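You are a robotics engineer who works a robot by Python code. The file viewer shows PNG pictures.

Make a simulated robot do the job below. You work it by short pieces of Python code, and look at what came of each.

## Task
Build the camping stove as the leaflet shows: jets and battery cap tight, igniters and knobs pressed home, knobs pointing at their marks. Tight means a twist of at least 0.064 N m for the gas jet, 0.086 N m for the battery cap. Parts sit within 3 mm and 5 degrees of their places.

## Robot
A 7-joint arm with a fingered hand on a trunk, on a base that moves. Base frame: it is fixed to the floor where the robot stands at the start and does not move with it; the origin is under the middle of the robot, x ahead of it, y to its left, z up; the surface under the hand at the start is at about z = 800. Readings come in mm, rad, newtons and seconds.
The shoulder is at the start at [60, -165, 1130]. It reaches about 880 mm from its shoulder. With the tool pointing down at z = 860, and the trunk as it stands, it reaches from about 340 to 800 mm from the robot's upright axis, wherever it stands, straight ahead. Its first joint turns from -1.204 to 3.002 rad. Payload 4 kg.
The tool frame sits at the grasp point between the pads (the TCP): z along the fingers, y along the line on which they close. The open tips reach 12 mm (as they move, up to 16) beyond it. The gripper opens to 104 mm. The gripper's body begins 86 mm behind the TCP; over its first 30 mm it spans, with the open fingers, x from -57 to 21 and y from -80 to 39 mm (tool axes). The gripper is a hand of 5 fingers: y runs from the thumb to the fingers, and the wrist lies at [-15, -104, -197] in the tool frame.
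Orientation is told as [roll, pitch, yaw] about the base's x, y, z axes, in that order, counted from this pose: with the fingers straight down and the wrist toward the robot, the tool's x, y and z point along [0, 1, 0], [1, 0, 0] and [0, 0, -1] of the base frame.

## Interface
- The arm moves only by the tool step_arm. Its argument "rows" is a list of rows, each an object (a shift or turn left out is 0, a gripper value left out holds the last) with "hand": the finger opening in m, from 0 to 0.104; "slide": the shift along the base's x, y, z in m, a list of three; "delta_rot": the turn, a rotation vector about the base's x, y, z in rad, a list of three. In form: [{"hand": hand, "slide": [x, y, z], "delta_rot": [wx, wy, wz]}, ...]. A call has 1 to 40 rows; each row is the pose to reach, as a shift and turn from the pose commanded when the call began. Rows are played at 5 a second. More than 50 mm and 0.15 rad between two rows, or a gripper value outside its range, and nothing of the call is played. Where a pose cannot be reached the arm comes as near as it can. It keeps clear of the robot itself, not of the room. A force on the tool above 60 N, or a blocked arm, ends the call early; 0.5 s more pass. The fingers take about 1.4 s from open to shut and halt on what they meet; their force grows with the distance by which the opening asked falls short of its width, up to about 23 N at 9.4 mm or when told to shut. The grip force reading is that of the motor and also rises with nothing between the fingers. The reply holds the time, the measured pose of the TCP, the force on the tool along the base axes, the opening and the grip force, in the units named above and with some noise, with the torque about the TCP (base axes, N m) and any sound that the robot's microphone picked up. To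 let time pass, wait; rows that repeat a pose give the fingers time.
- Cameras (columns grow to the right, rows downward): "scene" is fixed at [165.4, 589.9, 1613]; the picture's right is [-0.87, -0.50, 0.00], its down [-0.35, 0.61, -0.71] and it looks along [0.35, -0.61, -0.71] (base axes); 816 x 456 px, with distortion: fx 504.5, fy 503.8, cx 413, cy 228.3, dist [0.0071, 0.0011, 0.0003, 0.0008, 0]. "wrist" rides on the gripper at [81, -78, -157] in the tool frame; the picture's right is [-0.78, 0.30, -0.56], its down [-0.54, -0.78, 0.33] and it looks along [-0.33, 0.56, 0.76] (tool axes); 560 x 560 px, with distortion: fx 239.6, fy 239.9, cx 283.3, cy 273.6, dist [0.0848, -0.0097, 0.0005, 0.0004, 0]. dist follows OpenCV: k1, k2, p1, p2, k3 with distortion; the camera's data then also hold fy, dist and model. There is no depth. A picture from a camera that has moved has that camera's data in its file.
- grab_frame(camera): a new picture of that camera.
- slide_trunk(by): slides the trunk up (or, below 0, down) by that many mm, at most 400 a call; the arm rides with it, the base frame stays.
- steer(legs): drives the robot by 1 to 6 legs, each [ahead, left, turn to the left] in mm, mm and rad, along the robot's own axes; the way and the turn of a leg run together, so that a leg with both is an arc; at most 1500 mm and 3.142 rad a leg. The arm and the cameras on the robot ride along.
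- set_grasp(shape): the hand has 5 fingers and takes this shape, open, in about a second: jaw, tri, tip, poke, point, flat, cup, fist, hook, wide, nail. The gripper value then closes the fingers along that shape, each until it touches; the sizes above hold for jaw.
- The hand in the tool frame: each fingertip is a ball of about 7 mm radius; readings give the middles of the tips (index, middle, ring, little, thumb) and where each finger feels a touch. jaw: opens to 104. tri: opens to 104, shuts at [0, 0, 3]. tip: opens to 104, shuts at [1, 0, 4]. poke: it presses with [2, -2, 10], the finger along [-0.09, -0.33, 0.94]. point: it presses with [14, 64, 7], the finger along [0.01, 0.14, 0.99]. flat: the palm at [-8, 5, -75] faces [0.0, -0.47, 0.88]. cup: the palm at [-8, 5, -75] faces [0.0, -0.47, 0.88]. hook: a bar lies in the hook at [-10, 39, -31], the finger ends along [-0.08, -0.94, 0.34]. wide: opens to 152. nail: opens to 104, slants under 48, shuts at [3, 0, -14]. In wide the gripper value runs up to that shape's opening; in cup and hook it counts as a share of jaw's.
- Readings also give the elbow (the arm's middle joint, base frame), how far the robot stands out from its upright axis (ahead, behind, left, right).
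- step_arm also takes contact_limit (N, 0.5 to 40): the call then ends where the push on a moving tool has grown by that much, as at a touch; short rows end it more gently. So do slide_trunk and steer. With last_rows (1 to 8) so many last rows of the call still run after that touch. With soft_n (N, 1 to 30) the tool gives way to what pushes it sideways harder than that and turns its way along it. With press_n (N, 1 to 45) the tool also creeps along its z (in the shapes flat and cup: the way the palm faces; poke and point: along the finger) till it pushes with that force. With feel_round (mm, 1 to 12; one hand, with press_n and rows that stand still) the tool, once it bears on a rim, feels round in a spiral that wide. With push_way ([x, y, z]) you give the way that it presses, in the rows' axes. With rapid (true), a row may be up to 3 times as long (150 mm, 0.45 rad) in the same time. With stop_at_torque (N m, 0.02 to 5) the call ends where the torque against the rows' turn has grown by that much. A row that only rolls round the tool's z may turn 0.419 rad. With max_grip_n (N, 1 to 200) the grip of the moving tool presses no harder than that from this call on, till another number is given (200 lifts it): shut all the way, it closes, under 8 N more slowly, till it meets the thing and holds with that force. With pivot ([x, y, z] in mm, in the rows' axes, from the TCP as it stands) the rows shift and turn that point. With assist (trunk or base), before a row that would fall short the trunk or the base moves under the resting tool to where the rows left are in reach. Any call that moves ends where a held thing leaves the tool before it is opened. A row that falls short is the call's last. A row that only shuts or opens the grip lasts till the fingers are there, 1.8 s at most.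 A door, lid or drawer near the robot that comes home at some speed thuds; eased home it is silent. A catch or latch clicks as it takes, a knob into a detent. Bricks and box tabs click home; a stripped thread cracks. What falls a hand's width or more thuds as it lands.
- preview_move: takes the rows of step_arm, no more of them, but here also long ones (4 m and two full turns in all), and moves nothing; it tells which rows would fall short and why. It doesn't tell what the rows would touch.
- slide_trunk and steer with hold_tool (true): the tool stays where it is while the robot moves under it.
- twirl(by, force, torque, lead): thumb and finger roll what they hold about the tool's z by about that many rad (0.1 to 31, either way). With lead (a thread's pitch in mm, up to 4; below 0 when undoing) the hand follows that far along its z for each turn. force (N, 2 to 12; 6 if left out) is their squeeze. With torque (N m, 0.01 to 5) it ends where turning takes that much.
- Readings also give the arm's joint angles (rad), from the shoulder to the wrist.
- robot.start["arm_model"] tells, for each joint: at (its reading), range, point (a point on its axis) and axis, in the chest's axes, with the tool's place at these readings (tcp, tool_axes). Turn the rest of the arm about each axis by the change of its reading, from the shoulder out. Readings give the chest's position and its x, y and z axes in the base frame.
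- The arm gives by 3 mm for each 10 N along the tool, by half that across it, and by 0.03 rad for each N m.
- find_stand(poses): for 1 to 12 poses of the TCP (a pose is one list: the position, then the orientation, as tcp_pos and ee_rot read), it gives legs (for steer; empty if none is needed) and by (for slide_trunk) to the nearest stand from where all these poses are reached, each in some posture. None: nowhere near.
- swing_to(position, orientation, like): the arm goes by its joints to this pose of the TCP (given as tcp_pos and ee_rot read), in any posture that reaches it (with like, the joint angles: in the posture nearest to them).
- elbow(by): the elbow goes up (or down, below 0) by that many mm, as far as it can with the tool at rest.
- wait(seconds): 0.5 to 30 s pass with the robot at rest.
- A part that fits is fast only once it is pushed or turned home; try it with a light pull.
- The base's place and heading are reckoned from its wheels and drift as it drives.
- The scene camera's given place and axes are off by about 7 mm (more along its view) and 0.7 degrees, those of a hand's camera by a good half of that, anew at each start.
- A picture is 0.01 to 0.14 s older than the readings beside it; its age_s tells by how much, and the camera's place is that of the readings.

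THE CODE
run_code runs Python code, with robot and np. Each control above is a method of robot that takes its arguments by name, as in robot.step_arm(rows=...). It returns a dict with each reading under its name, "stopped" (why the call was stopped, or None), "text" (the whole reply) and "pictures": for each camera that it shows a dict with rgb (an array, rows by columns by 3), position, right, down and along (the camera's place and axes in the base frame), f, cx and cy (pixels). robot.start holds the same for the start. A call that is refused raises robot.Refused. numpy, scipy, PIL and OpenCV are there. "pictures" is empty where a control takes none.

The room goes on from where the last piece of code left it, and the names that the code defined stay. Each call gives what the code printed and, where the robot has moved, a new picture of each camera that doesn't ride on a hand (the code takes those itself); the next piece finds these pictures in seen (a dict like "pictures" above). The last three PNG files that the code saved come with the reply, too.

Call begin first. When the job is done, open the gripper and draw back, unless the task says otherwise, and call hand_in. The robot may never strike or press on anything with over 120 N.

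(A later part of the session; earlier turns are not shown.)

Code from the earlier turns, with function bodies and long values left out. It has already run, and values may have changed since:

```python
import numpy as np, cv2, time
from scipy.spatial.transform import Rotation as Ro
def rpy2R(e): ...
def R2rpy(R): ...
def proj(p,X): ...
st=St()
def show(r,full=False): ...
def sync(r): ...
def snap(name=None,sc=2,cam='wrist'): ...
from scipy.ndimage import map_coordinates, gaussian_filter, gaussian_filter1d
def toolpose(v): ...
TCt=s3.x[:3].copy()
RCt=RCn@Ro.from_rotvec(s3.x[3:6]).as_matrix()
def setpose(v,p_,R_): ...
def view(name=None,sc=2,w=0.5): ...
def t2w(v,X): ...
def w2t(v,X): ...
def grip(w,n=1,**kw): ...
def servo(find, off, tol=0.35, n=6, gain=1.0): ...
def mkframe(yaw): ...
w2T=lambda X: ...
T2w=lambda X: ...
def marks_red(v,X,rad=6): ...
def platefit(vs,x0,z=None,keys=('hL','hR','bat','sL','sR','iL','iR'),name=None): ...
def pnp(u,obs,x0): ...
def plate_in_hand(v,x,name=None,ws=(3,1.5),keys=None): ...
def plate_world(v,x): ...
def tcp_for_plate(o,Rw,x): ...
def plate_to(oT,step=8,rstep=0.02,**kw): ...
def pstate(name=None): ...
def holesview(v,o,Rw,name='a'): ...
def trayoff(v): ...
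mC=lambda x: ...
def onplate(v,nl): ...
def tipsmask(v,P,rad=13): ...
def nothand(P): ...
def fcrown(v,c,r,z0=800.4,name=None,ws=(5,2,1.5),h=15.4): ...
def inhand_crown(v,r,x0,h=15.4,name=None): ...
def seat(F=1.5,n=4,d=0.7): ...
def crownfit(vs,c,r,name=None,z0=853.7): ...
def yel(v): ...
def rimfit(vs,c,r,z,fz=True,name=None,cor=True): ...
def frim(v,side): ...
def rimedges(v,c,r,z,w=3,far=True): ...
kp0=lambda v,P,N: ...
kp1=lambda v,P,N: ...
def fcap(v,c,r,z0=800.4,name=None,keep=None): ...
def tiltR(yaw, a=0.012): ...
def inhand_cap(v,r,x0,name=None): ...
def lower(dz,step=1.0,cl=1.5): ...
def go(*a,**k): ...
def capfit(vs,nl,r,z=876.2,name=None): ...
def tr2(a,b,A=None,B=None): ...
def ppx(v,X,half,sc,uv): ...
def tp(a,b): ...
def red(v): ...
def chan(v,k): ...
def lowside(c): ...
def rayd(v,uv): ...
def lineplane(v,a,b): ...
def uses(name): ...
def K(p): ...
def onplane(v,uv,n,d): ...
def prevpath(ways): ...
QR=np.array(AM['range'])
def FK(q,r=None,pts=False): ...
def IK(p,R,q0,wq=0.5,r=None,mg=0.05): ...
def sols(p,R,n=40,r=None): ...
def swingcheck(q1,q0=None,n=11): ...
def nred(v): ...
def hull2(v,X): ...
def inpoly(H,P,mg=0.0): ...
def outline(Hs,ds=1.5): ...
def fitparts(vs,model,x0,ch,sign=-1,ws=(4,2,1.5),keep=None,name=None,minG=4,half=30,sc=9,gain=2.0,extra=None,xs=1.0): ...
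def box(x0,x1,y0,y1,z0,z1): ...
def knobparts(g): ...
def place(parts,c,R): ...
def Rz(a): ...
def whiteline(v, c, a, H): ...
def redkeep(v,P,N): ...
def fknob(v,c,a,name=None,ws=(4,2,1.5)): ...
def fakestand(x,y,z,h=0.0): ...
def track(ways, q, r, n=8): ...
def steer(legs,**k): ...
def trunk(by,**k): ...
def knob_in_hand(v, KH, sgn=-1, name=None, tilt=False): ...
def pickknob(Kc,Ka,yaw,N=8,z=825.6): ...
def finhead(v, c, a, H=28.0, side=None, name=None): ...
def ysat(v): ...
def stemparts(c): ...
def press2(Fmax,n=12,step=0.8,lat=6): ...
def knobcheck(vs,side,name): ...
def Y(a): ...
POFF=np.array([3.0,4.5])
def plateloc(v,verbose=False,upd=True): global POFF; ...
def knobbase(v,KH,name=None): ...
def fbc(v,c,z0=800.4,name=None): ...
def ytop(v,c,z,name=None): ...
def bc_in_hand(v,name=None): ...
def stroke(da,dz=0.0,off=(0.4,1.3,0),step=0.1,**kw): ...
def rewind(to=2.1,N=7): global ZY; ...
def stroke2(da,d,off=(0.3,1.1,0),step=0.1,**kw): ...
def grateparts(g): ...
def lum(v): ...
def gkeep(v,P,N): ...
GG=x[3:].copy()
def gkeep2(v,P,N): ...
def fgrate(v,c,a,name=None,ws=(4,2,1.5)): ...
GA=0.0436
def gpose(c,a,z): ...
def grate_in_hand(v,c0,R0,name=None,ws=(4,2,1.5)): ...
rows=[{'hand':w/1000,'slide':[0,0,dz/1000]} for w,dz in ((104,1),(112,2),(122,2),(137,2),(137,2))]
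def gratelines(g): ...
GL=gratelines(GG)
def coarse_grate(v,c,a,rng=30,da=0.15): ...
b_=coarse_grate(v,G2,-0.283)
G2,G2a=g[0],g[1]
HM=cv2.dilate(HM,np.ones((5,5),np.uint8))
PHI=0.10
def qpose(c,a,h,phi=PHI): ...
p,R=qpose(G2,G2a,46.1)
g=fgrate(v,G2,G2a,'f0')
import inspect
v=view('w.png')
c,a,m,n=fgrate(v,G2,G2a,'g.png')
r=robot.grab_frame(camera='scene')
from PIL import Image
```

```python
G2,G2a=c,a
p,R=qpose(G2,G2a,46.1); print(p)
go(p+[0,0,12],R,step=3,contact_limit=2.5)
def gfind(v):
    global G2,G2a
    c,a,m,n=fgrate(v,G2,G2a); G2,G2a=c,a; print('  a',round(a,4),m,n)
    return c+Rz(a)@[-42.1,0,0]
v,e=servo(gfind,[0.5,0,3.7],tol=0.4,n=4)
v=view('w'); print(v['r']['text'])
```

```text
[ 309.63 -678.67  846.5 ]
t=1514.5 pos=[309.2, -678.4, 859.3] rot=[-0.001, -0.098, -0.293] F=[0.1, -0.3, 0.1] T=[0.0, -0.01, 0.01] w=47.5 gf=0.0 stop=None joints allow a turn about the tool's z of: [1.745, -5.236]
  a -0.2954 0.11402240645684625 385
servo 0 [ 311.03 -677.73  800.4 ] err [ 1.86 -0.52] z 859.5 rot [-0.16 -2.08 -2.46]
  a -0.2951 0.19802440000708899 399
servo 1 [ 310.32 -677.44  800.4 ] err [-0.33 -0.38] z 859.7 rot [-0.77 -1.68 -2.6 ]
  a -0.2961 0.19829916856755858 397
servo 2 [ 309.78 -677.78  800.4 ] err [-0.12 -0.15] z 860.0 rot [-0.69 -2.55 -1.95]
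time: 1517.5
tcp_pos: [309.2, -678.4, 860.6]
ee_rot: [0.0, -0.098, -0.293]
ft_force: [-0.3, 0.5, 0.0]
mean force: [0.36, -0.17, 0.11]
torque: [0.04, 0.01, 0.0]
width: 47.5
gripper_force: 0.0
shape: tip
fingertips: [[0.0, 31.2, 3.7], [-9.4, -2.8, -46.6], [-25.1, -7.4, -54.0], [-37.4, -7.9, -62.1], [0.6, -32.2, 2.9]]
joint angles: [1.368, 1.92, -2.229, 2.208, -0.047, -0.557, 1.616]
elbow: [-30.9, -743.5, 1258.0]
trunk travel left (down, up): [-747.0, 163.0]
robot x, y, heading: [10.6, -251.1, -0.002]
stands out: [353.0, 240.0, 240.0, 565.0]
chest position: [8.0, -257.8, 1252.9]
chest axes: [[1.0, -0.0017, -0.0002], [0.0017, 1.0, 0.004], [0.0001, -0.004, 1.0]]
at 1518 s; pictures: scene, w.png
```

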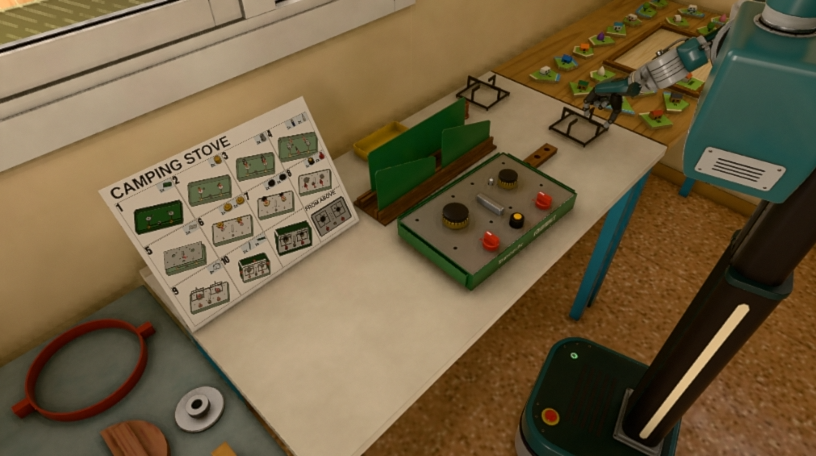

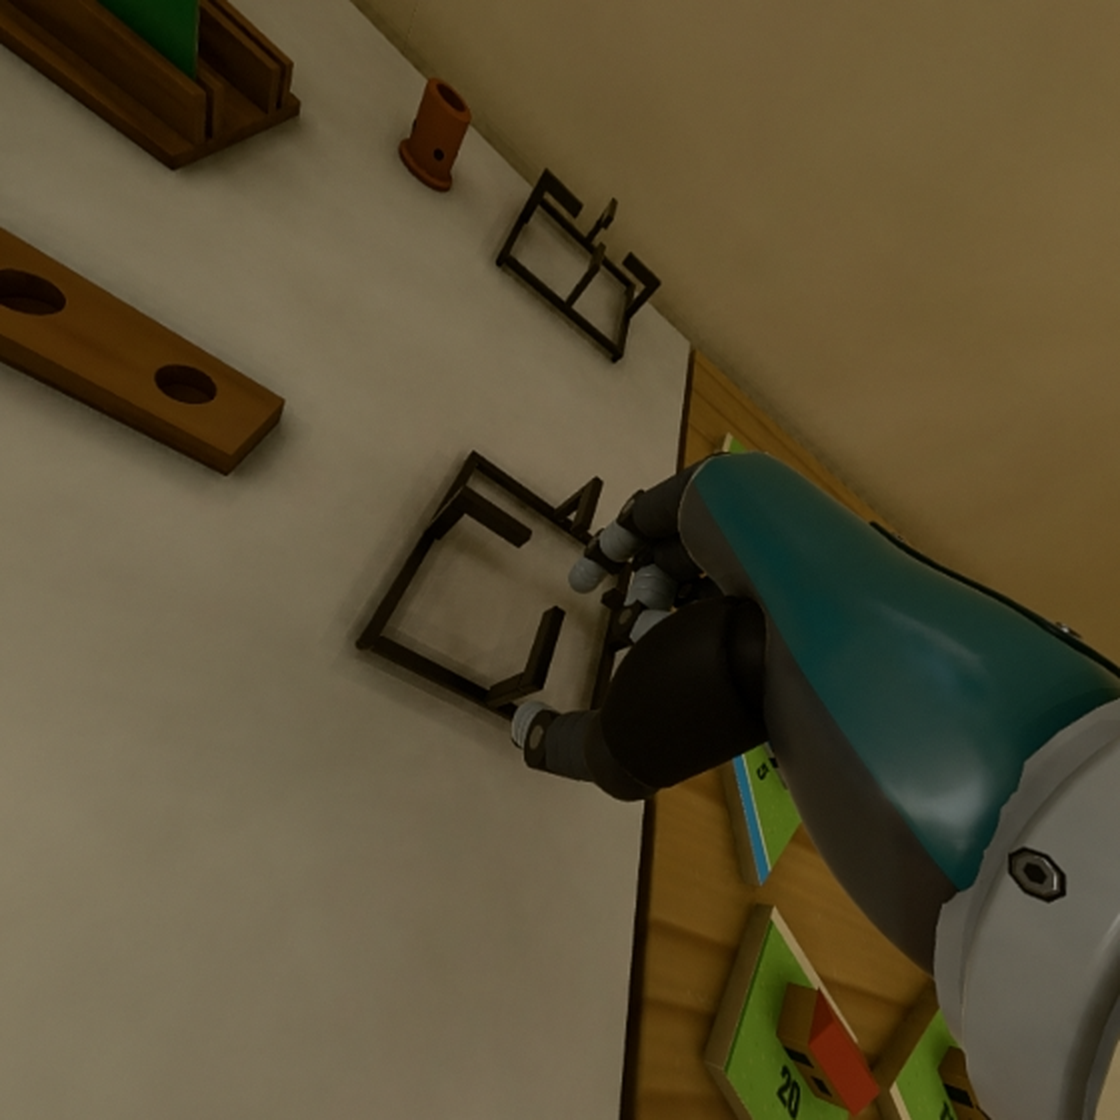

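```python
r=lower(13.0,step=1.5,cl=2.5)
v,e=servo(gfind,[0.5,0,3.7],tol=0.35,n=4)
v=view('w')
c0=w2t(v,G2)[0]; R0=v['Rt'].T@Rz(G2a)
c1,R1,x,m,n=grate_in_hand(v,c0,R0,'g'); print(x,m,n)
for q in ([-24.67,0,43.9],[-59.54,0,43.9]): print(c1+R1@np.array(q), c0+R0@np.array(q))
print(v['p'],v['r']['fingertips'])
```

```text
[309.5, -679.3, 845.1] [0.8, -0.4, -0.6] None
  a -0.298 0.19457405766153002 384
servo 0 [ 310.3  -677.73  800.4 ] err [-0.16  0.66] z 845.5 rot [-0.04 -2.12 -1.58]
  a -0.295 0.1965831129315817 376
servo 1 [ 310.14 -677.86  800.4 ] err [ 0.93 -0.21] z 846.6 rot [-0.67 -1.83 -2.95]
  a -0.2958 0.1962323407112816 379
servo 2 [ 310.33 -677.49  800.4 ] err [-0.34 -0.27] z 846.9 rot [-0.77 -1.77 -2.09]
  a -0.2954 0.1993155239628006 366
servo 3 [ 310.33 -677.5   800.4 ] err [-0.24 -0.17] z 846.8 rot [-0.71 -1.81 -2.03]
[ 1.66  0.09  3.67  0.06  0.03 -0.04] 0.2615836585910074 99
[ -0.07 -17.23 -43.32] [  0.24 -20.07 -45.92]
[ -1.35 -51.65 -48.73] [  0.3  -54.77 -49.33]
[ 310.07 -677.7   846.87] [[0.0, 31.2, 3.7], [-9.4, -2.8, -46.6], [-25.1, -7.4, -54.0], [-37.4, -7.9, -62.1], [0.6, -32.2, 2.9]]
at 1524 s; pictures: scene, w.png, g.png
```

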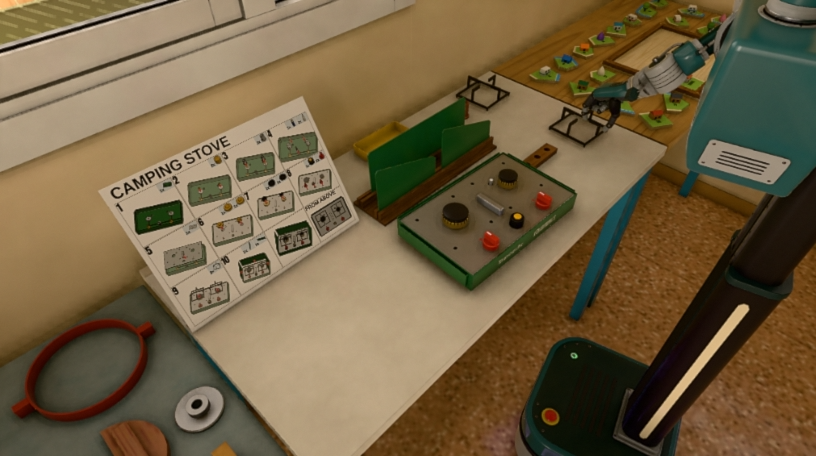

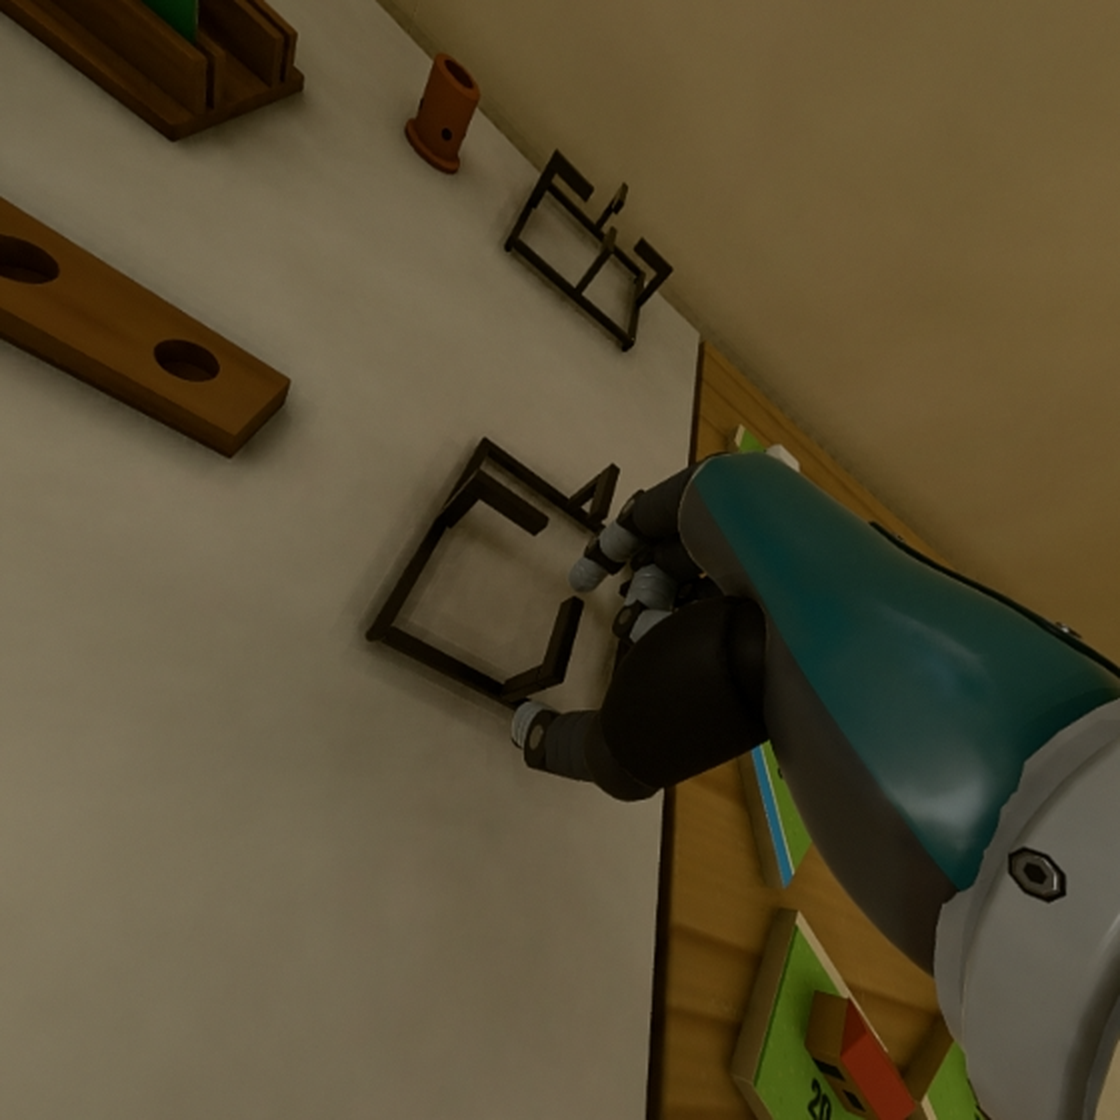

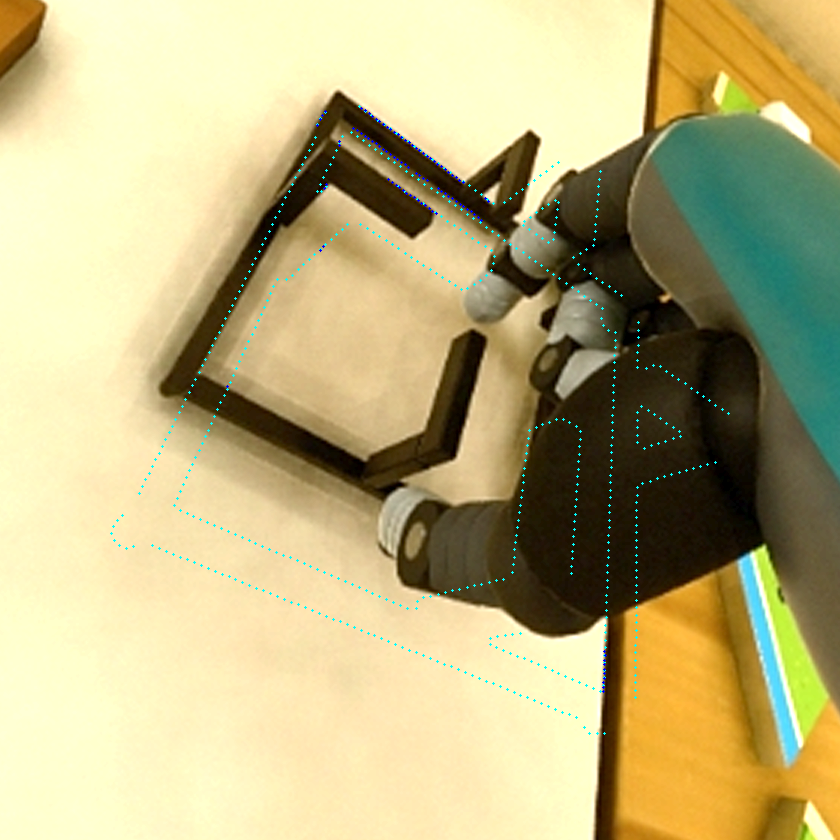

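```python
c0=np.array(w2t(v,G2)).reshape(3); R0=v['Rt'].T@Rz(G2a)
c1,R1,x,m,n=grate_in_hand(v,c0,R0,'g'); print(x,m,n)
for q in ([-24.67,0,43.9],[-59.54,0,43.9]): print(c1+R1@np.array(q), c0+R0@np.array(q))
```

```text
[ 0.19 -0.69 -1.18  0.01 -0.    0.  ] 0.10297564749158772 360
[ 0.5  16.97  2.94] [ 0.24 17.28  4.29]
[  0.66 -17.71  -0.76] [  0.3  -17.42   0.87]
at 1524 s; pictures: g.png
```

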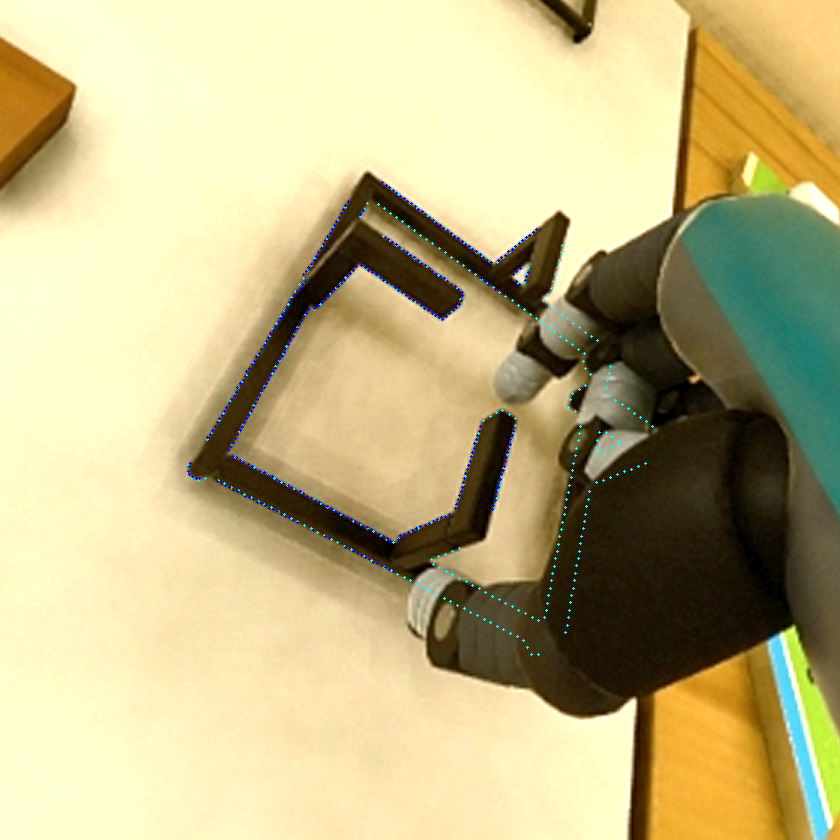

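```python
grip(38,1)
r=grip(0,3,max_grip_n=15); print(r['text'])
v=view('w')
c2,R2,x,m,n=grate_in_hand(v,c1,R1,'g'); print(x,m,n)
for q in ([-24.67,0,43.9],[-59.54,0,43.9]): print(c2+R2@np.array(q))
print(v['r']['fingertips'],v['r']['mean force'])
```

```text
t=1525.4 pos=[309.9, -678.1, 846.6] rot=[0.0, -0.098, -0.293] F=[-0.5, -0.1, 0.0] T=[-0.01, 0.0, -0.02] w=38.5 gf=0.1 stop=None mean force: [-0.35, -0.26, 0.04] | joints allow a turn about the tool's z of: [1.745, -5.236]
t=1526.9 pos=[309.6, -678.2, 846.2] rot=[0.0, -0.098, -0.295] F=[0.7, -1.5, -0.3] T=[0.04, 0.04, -0.01] w=30.6 gf=15.1 stop=None mean force: [0.14, -0.07, 0.05] | touch: [[0.9, 17.2, 3.7], -, -, -, [-0.7, -18.2, 3.4]] | joints allow a turn about the tool's z of: [1.745, -5.236]
time: 1526.9
tcp_pos: [309.6, -678.2, 846.2]
ee_rot: [0.0, -0.098, -0.295]
ft_force: [0.7, -1.5, -0.3]
mean force: [0.14, -0.07, 0.05]
torque: [0.04, 0.04, -0.01]
width: 30.6
gripper_force: 15.1
shape: tip
fingertips: [[0.9, 22.0, 4.5], [-8.6, -2.6, -55.8], [-24.9, -6.7, -63.5], [-36.1, -7.4, -68.3], [0.4, -23.0, 3.1]]
touch: [[0.9, 17.2, 3.7], -, -, -, [-0.7, -18.2, 3.4]]
joint angles: [1.367, 1.841, -2.313, 2.149, -0.209, -0.571, 1.799]
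elbow: [-10.4, -750.3, 1266.1]
joints allow a turn about the tool's z of: [1.745, -5.236]
trunk travel left (down, up): [-760.0, 150.0]
robot x, y, heading: [10.6, -251.1, -0.002]
stands out: [348.0, 240.0, 240.0, 571.0]
chest position: [9.4, -257.7, 1264.6]
chest axes: [[1.0, -0.0017, -0.0003], [0.0017, 1.0, 0.004], [0.0003, -0.004, 1.0]]
[ 0.1   0.31 -0.51 -0.   -0.   -0.  ] 0.10193332648938913 390
[ 0.72 17.23  2.44]
[  0.89 -17.44  -1.22]
[[0.9, 22.0, 4.5], [-9.3, -2.3, -57.9], [-25.1, -5.8, -65.4], [-37.7, -5.8, -70.1], [0.4, -23.0, 3.1]] [0.55, -0.4, 0.37]
at 1527 s; pictures: scene, w.png, g.png
```

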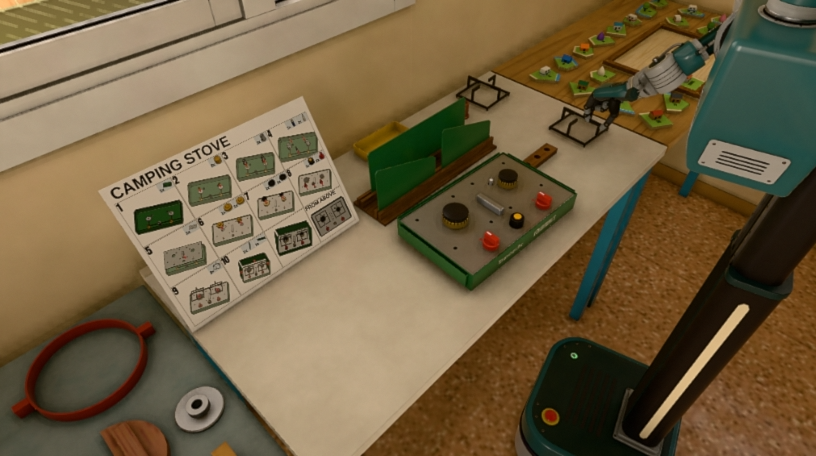

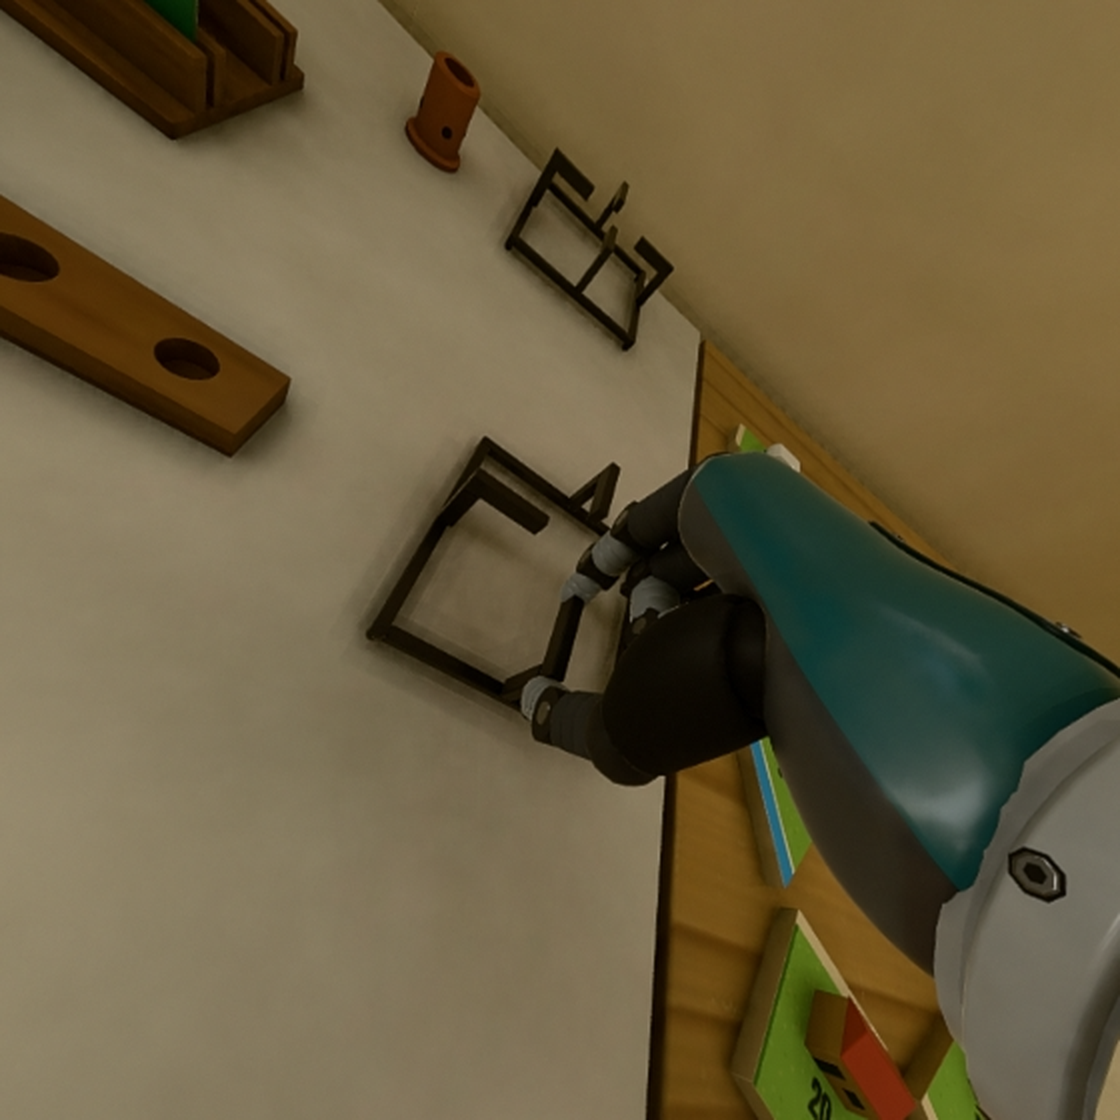

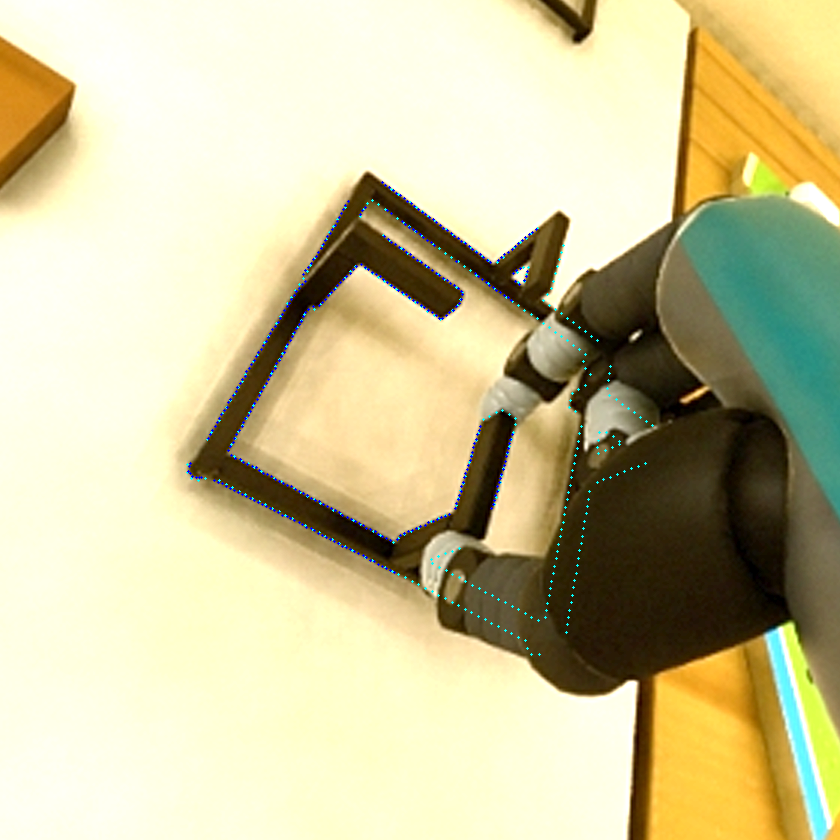

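```python
sync(st.last)
r=go(st.p+[0,0,6],step=1.5)
cH,RH=c2,R2
def inhand(v,name=None,ws=(4,2,1.5)):
    global cH,RH
    cH,RH,x,m,n=grate_in_hand(v,cH,RH,name,ws)
    Rw=v['Rt']@RH; 
    print('t',v['r']['time'],'c',cH,'tip',cH+RH@np.array([-24.67,0,43.9]),'w rot',Ro.from_matrix(Rw).as_euler('ZYX').round(4),'m',round(m,3),n,'F',v['r']['mean force'],v['r']['width'])
    return t2w(v,cH)[0],Rw
for i in range(3):
    v=view('w',w=1.0); cw,Rw=inhand(v,'g'); print(cw, v['r'].get('touch'))
```

```text
t=1528.7 pos=[311.0, -678.7, 851.5] rot=[-0.001, -0.094, -0.293] F=[0.9, 0.4, -1.7] T=[0.03, 0.09, -0.04] w=30.4 gf=15.2 stop=None touch: [[0.8, 18.1, 3.4], -, -, -, [0.1, -18.5, 2.8]] | joints allow a turn about the tool's z of: [1.745, -5.236]
t 1529.7 c [ 0.19 35.96 50.09] tip [ 0.83 17.1   3.4 ] w rot [-0.29  0.03  0.03] m 0.106 360 F [-0.11, -0.12, -2.4] 30.4
[ 351.33 -683.69  803.38] [[0.7, 18.0, 3.5], None, None, None, [0.2, -18.3, 2.3]]
t 1530.7 c [-0.   36.   50.12] tip [ 0.81 17.12  3.44] w rot [-0.29  0.03  0.03] m 0.106 354 F [0.09, -0.12, -2.36] 30.4
[ 351.38 -683.88  803.35] [[1.0, 18.4, 3.3], None, None, None, [-0.5, -18.4, 3.0]]
t 1531.7 c [-0.07 35.99 50.12] tip [ 0.81 17.12  3.44] w rot [-0.29  0.03  0.03] m 0.103 356 F [0.18, 0.13, -2.2] 30.4
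[ 351.35 -683.95  803.34] [[0.8, 17.6, 4.6], None, None, None, [0.6, -18.3, 2.9]]
at 1532 s; pictures: scene, w.png, g.png
```

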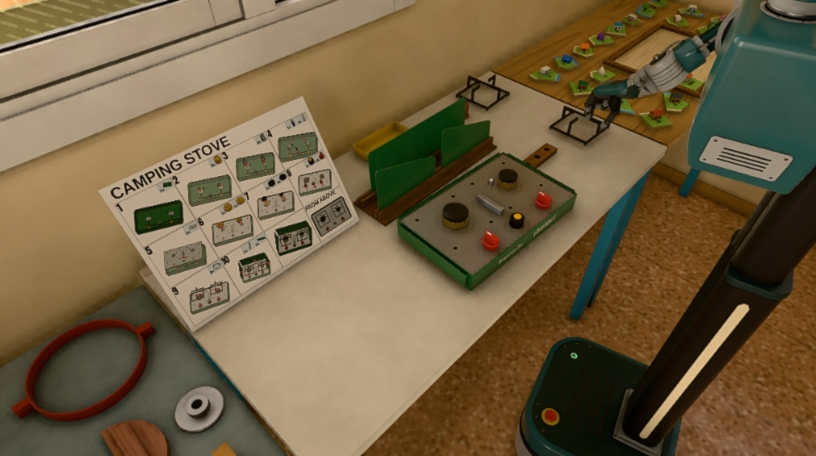

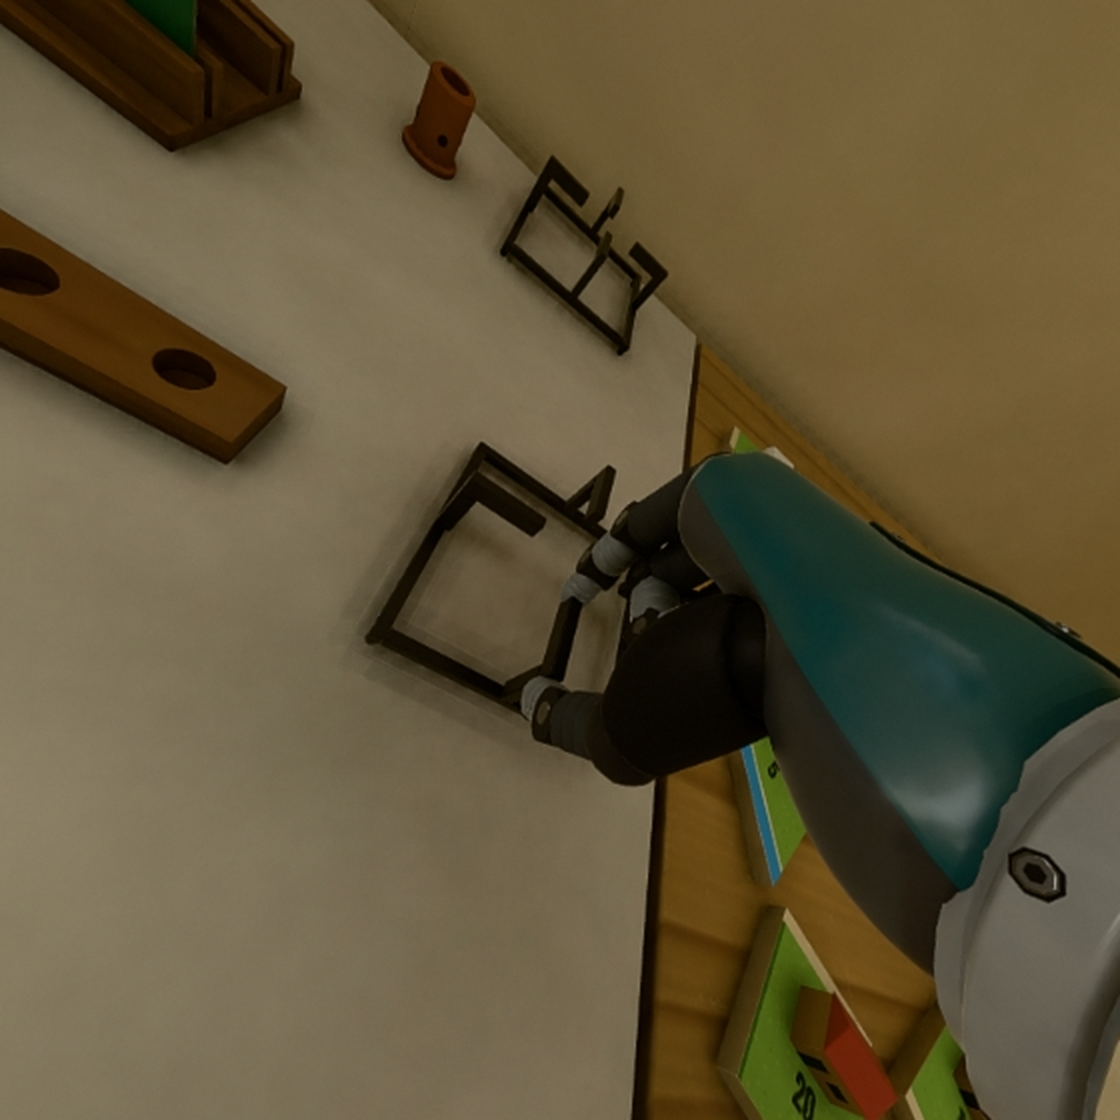

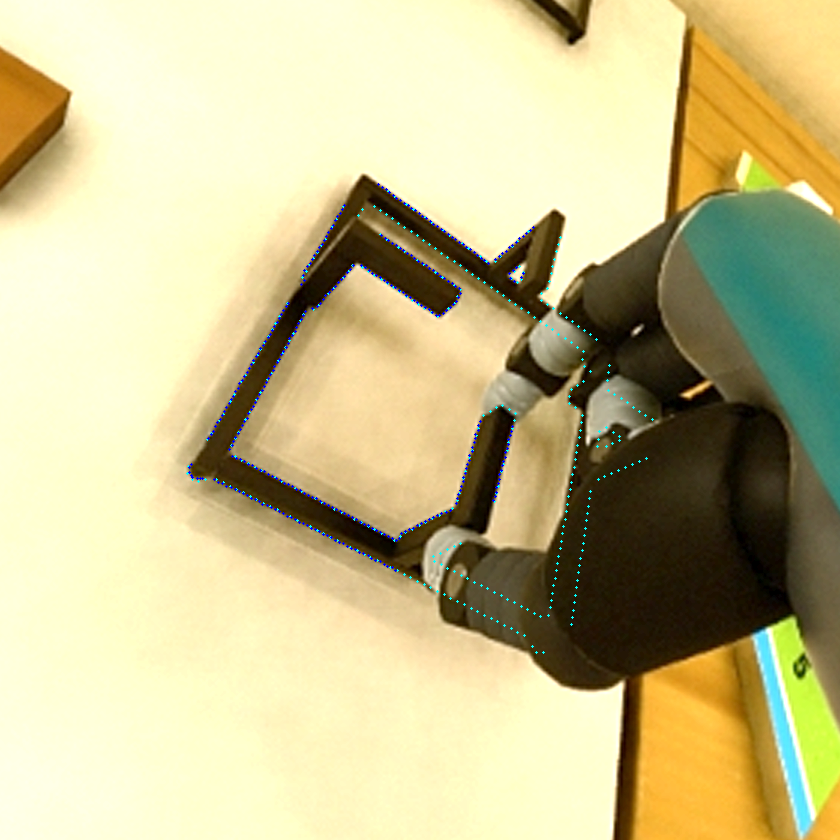

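```python
print(v['p'],v['Rt'],v['r']['tcp_pos'],v['r']['ee_rot'],cH,t2w(v,cH),v['p']+v['Rt']@cH, st.p)
```

```text
[ 311.84 -674.51  849.79] [[ 0.28  0.95  0.1 ]
 [ 0.96 -0.29  0.02]
 [ 0.05  0.09 -0.99]] [310.2, -678.3, 851.1] [-0.001, -0.094, -0.293] [-0.07 35.99 50.12] [[ 351.35 -683.95  803.34]] [ 351.35 -683.95  803.34] [ 309.6 -678.1  852.2]
at 1532 s; pictures: none, as the robot has not moved
```

```python
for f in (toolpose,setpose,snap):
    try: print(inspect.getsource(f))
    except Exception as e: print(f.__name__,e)
print(v['raw'],v['r']['text'])
np.set_printoptions(precision=3,suppress=True)
print(TCt,RCt, rpy2R(v['r']['ee_rot']))
```

```text
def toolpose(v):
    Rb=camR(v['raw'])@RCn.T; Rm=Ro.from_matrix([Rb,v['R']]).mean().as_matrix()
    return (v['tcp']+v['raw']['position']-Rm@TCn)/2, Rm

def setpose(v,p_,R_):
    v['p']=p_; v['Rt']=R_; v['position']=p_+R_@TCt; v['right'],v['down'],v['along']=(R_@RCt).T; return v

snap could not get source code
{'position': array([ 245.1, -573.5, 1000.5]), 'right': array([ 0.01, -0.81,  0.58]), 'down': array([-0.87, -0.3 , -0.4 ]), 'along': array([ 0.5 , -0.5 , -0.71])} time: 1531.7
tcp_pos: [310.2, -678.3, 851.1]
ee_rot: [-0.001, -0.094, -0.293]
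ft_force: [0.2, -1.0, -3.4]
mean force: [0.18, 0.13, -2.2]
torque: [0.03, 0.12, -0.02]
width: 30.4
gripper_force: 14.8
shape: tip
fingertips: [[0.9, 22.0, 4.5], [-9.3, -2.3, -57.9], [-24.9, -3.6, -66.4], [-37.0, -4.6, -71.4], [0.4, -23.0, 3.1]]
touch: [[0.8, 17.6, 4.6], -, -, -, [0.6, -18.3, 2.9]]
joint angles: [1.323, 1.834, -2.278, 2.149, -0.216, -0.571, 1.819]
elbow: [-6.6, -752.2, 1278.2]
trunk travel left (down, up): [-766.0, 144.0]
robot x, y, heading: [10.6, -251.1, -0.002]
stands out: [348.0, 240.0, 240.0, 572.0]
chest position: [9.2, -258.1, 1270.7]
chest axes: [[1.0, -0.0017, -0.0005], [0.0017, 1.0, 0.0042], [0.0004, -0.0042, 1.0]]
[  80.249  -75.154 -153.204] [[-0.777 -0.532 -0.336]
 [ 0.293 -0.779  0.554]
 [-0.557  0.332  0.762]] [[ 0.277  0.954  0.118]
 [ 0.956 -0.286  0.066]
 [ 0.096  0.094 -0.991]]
at 1532 s; pictures: none, as the robot has not moved
```

```python
import types,dis
def used(code):
    s=set()
    for i in dis.get_instructions(code):
        if i.opname in('LOAD_GLOBAL','STORE_GLOBAL'): s.add(i.argval)
    for k in code.co_consts:
        if isinstance(k,types.CodeType): s|=used(k)
    return s
U={}
for k_,f_ in list(globals().items()):
    if isinstance(f_,types.FunctionType) and f_.__globals__ is globals():
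        for n_ in used(f_.__code__):
            if n_ in globals() and not isinstance(globals()[n_],(types.ModuleType,)) and not callable(globals()[n_]): U.setdefault(n_,[]).append(k_)
print({k:vv[:4] for k,vv in U.items()})
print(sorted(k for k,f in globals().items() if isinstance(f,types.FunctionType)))
```

```text
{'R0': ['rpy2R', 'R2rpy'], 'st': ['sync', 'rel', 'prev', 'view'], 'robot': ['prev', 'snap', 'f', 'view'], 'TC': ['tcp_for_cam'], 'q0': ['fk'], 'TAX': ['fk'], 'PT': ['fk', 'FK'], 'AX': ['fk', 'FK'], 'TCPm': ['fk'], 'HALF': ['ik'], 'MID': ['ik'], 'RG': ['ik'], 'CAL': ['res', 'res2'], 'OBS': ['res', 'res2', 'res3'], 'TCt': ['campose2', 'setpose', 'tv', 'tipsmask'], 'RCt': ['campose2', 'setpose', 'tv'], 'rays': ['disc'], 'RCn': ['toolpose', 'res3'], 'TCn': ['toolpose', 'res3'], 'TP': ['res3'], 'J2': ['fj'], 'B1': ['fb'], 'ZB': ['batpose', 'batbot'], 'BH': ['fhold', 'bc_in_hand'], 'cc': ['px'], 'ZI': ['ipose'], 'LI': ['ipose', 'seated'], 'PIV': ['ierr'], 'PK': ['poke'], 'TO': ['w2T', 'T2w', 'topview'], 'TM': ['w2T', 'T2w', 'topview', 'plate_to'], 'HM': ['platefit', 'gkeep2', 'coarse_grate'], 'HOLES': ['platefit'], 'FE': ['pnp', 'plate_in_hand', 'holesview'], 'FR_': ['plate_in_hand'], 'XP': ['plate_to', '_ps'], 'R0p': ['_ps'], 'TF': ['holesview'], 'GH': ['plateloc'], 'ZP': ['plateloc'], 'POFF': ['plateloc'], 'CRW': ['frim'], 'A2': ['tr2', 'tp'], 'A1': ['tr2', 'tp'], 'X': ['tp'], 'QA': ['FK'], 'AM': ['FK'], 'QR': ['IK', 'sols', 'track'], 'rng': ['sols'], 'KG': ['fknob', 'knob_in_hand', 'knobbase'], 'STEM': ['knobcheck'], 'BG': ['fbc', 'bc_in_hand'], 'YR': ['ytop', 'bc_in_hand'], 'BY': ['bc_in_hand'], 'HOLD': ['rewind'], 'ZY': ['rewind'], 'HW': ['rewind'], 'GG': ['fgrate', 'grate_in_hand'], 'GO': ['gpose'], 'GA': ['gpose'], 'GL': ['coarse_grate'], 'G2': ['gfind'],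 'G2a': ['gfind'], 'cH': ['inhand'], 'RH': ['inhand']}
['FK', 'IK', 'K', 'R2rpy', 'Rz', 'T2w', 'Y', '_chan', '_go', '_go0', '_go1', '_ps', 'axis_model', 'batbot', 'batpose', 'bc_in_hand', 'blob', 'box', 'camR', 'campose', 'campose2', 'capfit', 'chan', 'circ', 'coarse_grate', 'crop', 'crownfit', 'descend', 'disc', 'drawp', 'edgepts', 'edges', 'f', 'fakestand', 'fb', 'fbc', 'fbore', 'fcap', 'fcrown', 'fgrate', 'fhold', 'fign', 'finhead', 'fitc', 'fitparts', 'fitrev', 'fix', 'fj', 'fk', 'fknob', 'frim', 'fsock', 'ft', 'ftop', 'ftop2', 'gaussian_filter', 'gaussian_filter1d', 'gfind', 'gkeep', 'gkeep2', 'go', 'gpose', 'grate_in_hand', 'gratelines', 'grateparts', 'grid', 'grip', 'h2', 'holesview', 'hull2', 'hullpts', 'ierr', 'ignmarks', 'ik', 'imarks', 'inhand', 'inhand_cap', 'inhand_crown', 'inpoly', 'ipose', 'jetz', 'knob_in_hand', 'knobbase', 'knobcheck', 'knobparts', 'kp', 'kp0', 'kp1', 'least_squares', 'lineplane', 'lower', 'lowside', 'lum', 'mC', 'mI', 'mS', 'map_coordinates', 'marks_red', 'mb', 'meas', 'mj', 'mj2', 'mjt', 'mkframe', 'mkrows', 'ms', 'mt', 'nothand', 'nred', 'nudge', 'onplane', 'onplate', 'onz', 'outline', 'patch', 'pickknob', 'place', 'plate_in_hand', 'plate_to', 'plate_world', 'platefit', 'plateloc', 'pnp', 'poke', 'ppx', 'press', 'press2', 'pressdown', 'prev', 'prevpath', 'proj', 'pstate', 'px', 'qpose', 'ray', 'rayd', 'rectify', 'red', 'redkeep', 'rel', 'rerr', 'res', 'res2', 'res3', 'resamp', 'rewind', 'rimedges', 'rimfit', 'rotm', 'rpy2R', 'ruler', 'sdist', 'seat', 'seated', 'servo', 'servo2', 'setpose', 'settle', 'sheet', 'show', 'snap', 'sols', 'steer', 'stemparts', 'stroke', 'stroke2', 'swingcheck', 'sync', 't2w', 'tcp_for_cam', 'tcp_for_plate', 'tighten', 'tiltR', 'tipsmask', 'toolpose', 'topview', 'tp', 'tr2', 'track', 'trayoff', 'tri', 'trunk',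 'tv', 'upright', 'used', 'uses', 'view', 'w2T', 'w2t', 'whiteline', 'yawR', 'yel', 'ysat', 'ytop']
at 1532 s; pictures: none, as the robot has not moved
```

```python
R0=np.array([[0,1,0],[1,0,0],[0,0,-1.]])
print(Y(0),rpy2R([0,0,0]))
v=view('w'); sync(v['r']) if 'stopped' in v['r'] else sync(st.last)
cw,Rw=inhand(v); print(cw,st.p,R2rpy(st.R))
def gtarget(cxy,zf,a=-0.300):
    # tool pose that puts the held grate level, feet bottom at zf, centre at cxy
    Rt_=Rz(a)@RH.T; return np.r_[cxy[:2],zf]-Rt_@cH,Rt_
for l in(90.2,-90.2):
    cxy=T2w([0,l,0])[:2]+POFF
    p1,R1_=gtarget(cxy,910); p2,_=gtarget(cxy,843)
    print(l,p1,p2,R2rpy(R1_))
    up=np.r_[st.p[:2],p1[2]]
    prevpath([(up,st.R),((up+p1)/2+[60,0,0],R1_),(p1,R1_),(p2,R1_)])
```

```text
[[ 0.  1.  0.]
 [ 1.  0.  0.]
 [ 0.  0. -1.]] [[ 0.  1.  0.]
 [ 1.  0.  0.]
 [ 0.  0. -1.]]
t 1532.2 c [-0.07  35.988 50.108] tip [ 0.815 17.124  3.426] w rot [-0.295  0.034 -0.019] m 0.103 361 F [-0.19, -0.59, -2.16] 30.4
[ 349.286 -690.015  805.17 ] [ 310.2 -678.3  851.1] [-0.001 -0.094 -0.293]
90.2 [ 433.49  -125.719  955.095] [ 433.49  -125.719  888.095] [ 0.019 -0.128 -0.301]
would fall short: row 2 (row 2: joint 4 at its end (1 is at the shoulder); short by 161.0 mm and 0.017 rad; another posture of the arm reaches the last pose; with assist the robot looks for a place from which the rows are in reach)
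-90.2 [ 380.178 -298.062  955.095] [ 380.178 -298.062  888.095] [ 0.019 -0.128 -0.301]
would fall short: row 3 (row 3: joint 4 at its end (1 is at the shoulder); short by 156.0 mm and 0.0 rad; another posture of the arm reaches the last pose; with assist the robot looks for a place from which the rows are in reach)
at 1532 s; pictures: scene, w.png
```

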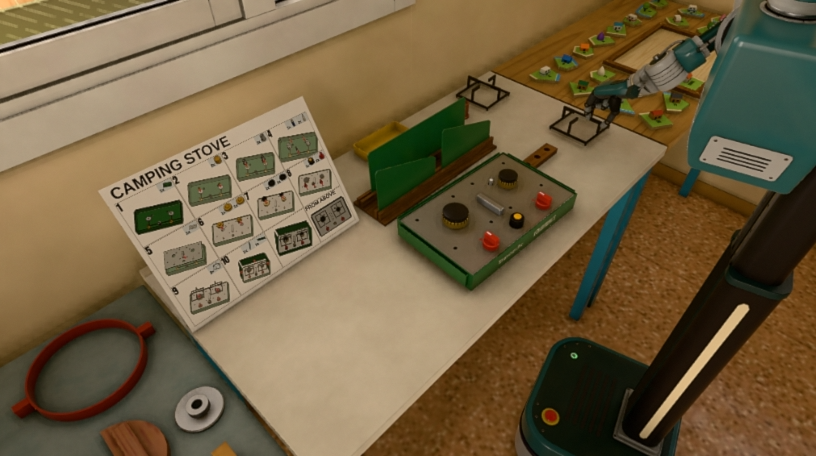

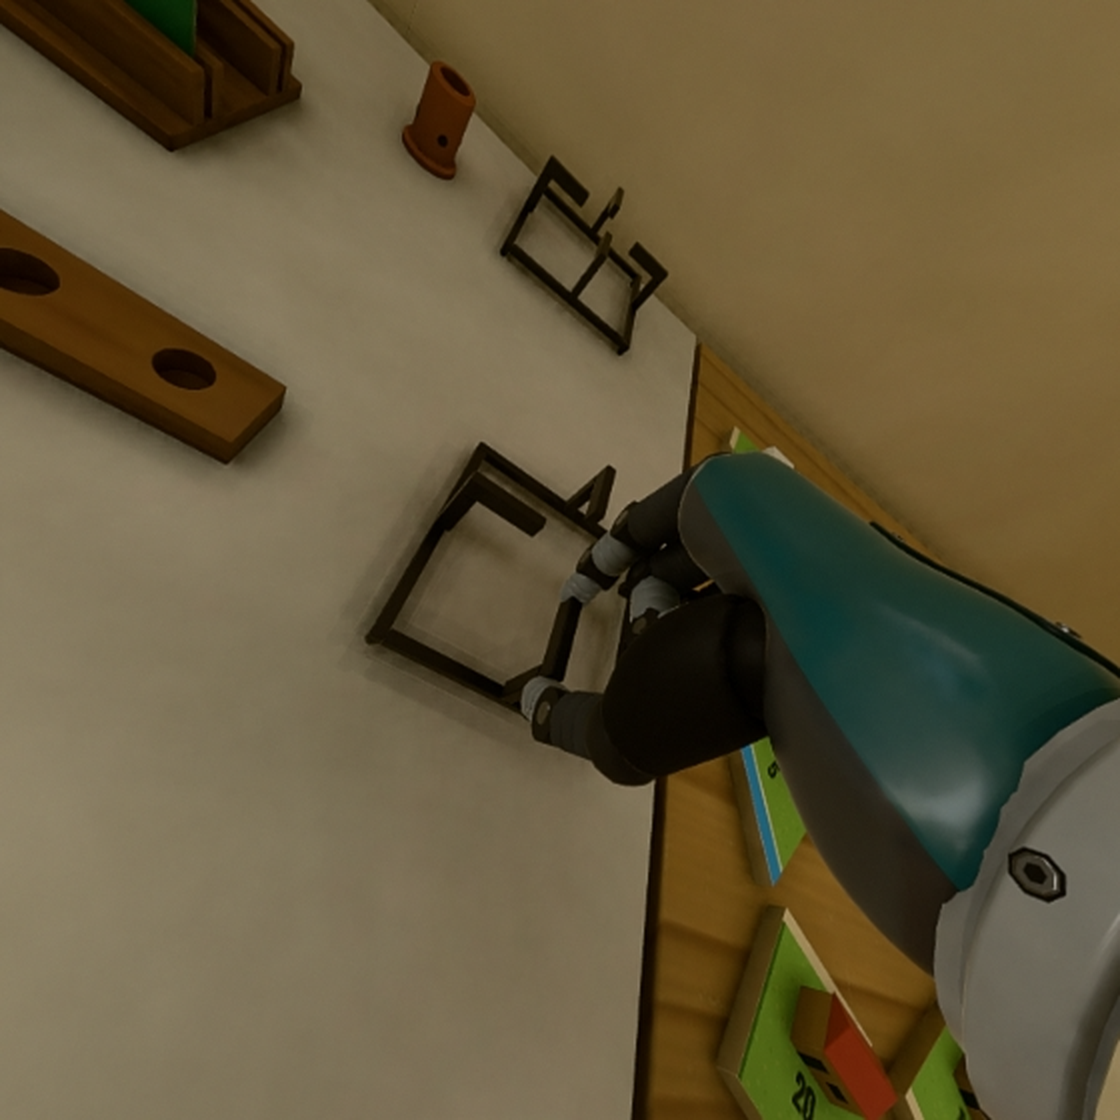

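```python
def trackR(ways,q,r,n=6):
    worst=9; p0_,Ra=FK(q,r); E=0
    for p,R in ways:
        w=Ro.from_matrix(R@Ra.T).as_rotvec()
        for s in np.linspace(0,1,n+1)[1:]:
            q,e=IK(p0_+(np.array(p,float)-p0_)*s,Ro.from_rotvec(w*s).as_matrix()@Ra,q*0.9+0.1*QR.mean(1),1.0,r); E=max(E,e)
            worst=min(worst,(q-QR[:,0]).min(),(QR[:,1]-q).min())
        p0_=np.array(p,float); Ra=R
    return q,worst,E
qn=np.array(st.last['joint angles']); print(qn)
Rg=rpy2R([0.019,-0.128,-0.301])
for (bx,by,bz) in [(10,15,1270),(10,15,1350),(-60,-50,1270),(-60,-100,1300),(-100,-250,1270),(-100,-250,1350),(10,-250,1400),(40,100,1270)]:
    r_=fakestand(bx,by-7,bz)
    out=[]
    for tgt in ([380,-298],[433,-126]):
        q,w_,E=trackR([([tgt[0]+30,tgt[1]-100,960],Rg),(tgt+[960],Rg),(tgt+[888],Rg)],qn,r_); out.append((np.round(q,2),round(w_,2),round(E,1)))
    q,w_,E=trackR([([622,-716,960],Rg),([622,-716,846],Rg)],qn,r_); out.append((np.round(q,2),round(w_,2),round(E,1)))
    print(bx,by,bz); [print('   ',o) for o in out]
```

```text
[ 1.323  1.834 -2.278  2.149 -0.216 -0.571  1.819]
10 15 1270
    (array([ 0.33,  1.53, -1.15,  2.33, -0.02, -0.99,  1.8 ]), np.float64(0.05), np.float64(1.9))
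    (array([ 0.18,  0.73, -0.78,  2.28, -0.09, -1.55,  1.25]), np.float64(0.1), np.float64(0.0))
    (array([ 0.94,  0.82, -0.23,  0.12,  1.36, -0.51, -0.96]), np.float64(0.09), np.float64(55.6))
10 15 1350
    (array([ 0.1 ,  1.34, -1.04,  2.12, -0.19, -0.94,  1.83]), np.float64(0.2), np.float64(0.0))
    (array([ 0.03,  0.64, -0.75,  2.08, -0.24, -1.32,  1.26]), np.float64(0.25), np.float64(0.0))
    (array([ 0.81,  0.76, -0.12,  0.12,  1.43, -0.38, -1.08]), np.float64(0.09), np.float64(83.7))
-60 -50 1270
    (array([ 0.2 ,  1.12, -0.76,  2.23,  0.14, -1.23,  1.4 ]), np.float64(0.15), np.float64(0.0))
    (array([ 0.33,  0.43, -0.79,  2.03, -0.14, -1.59,  1.12]), np.float64(0.23), np.float64(0.0))
    (array([ 1.01,  0.71, -0.35,  0.12,  1.26, -0.44, -0.76]), np.float64(0.09), np.float64(55.8))
-60 -100 1300
    (array([ 0.14,  0.89, -0.74,  2.18, -0.01, -1.32,  1.31]), np.float64(0.18), np.float64(0.0))
    (array([ 0.29,  0.27, -0.82,  1.91, -0.28, -1.55,  1.11]), np.float64(0.23), np.float64(0.0))
    (array([ 0.97,  0.65, -0.31,  0.12,  1.2 , -0.43, -0.73]), np.float64(0.09), np.float64(39.5))
-100 -250 1270
    (array([ 0.32,  0.36, -0.82,  2.04, -0.21, -1.63,  1.12]), np.float64(0.16), np.float64(0.0))
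    (array([ 0.49, -0.13, -0.9 ,  1.52, -0.41, -1.61,  1.14]), np.float64(0.18), np.float64(0.0))
    (array([ 0.93,  0.61, -0.68,  0.5 ,  0.89, -0.56,  0.06]), np.float64(0.45), np.float64(0.0))
-100 -250 1350
    (array([ 0.18,  0.31, -0.78,  1.85, -0.33, -1.4 ,  1.14]), np.float64(0.27), np.float64(0.0))
    (array([ 0.39, -0.16, -0.86,  1.34, -0.51, -1.39,  1.21]), np.float64(0.24), np.float64(0.0))
    (array([ 0.96,  0.44, -0.5 ,  0.12,  1.02, -0.32, -0.34]), np.float64(0.09), np.float64(19.5))
10 -250 1400
    (array([-0.12,  0.35, -0.83,  1.96, -0.57, -1.32,  1.27]), np.float64(0.23), np.float64(0.0))
    (array([ 0.11, -0.11, -0.94,  1.49, -0.71, -1.39,  1.3 ]), np.float64(0.21), np.float64(0.0))
    (array([ 0.65,  0.78, -1.04,  0.74,  0.83, -0.26,  0.57]), np.float64(0.43), np.float64(0.0))
40 100 1270
    (array([ 0.74,  1.75, -1.65,  2.23, -0.15, -0.67,  1.93]), np.float64(0.16), np.float64(0.0))
    (array([ 0.14,  1.15, -0.83,  2.36,  0.02, -1.31,  1.51]), np.float64(0.05), np.float64(11.6))
    (array([ 0.88,  0.9 , -0.23,  0.12,  1.49, -0.47, -1.08]), np.float64(0.09), np.float64(95.1))
at 1532 s; pictures: none, as the robot has not moved
```

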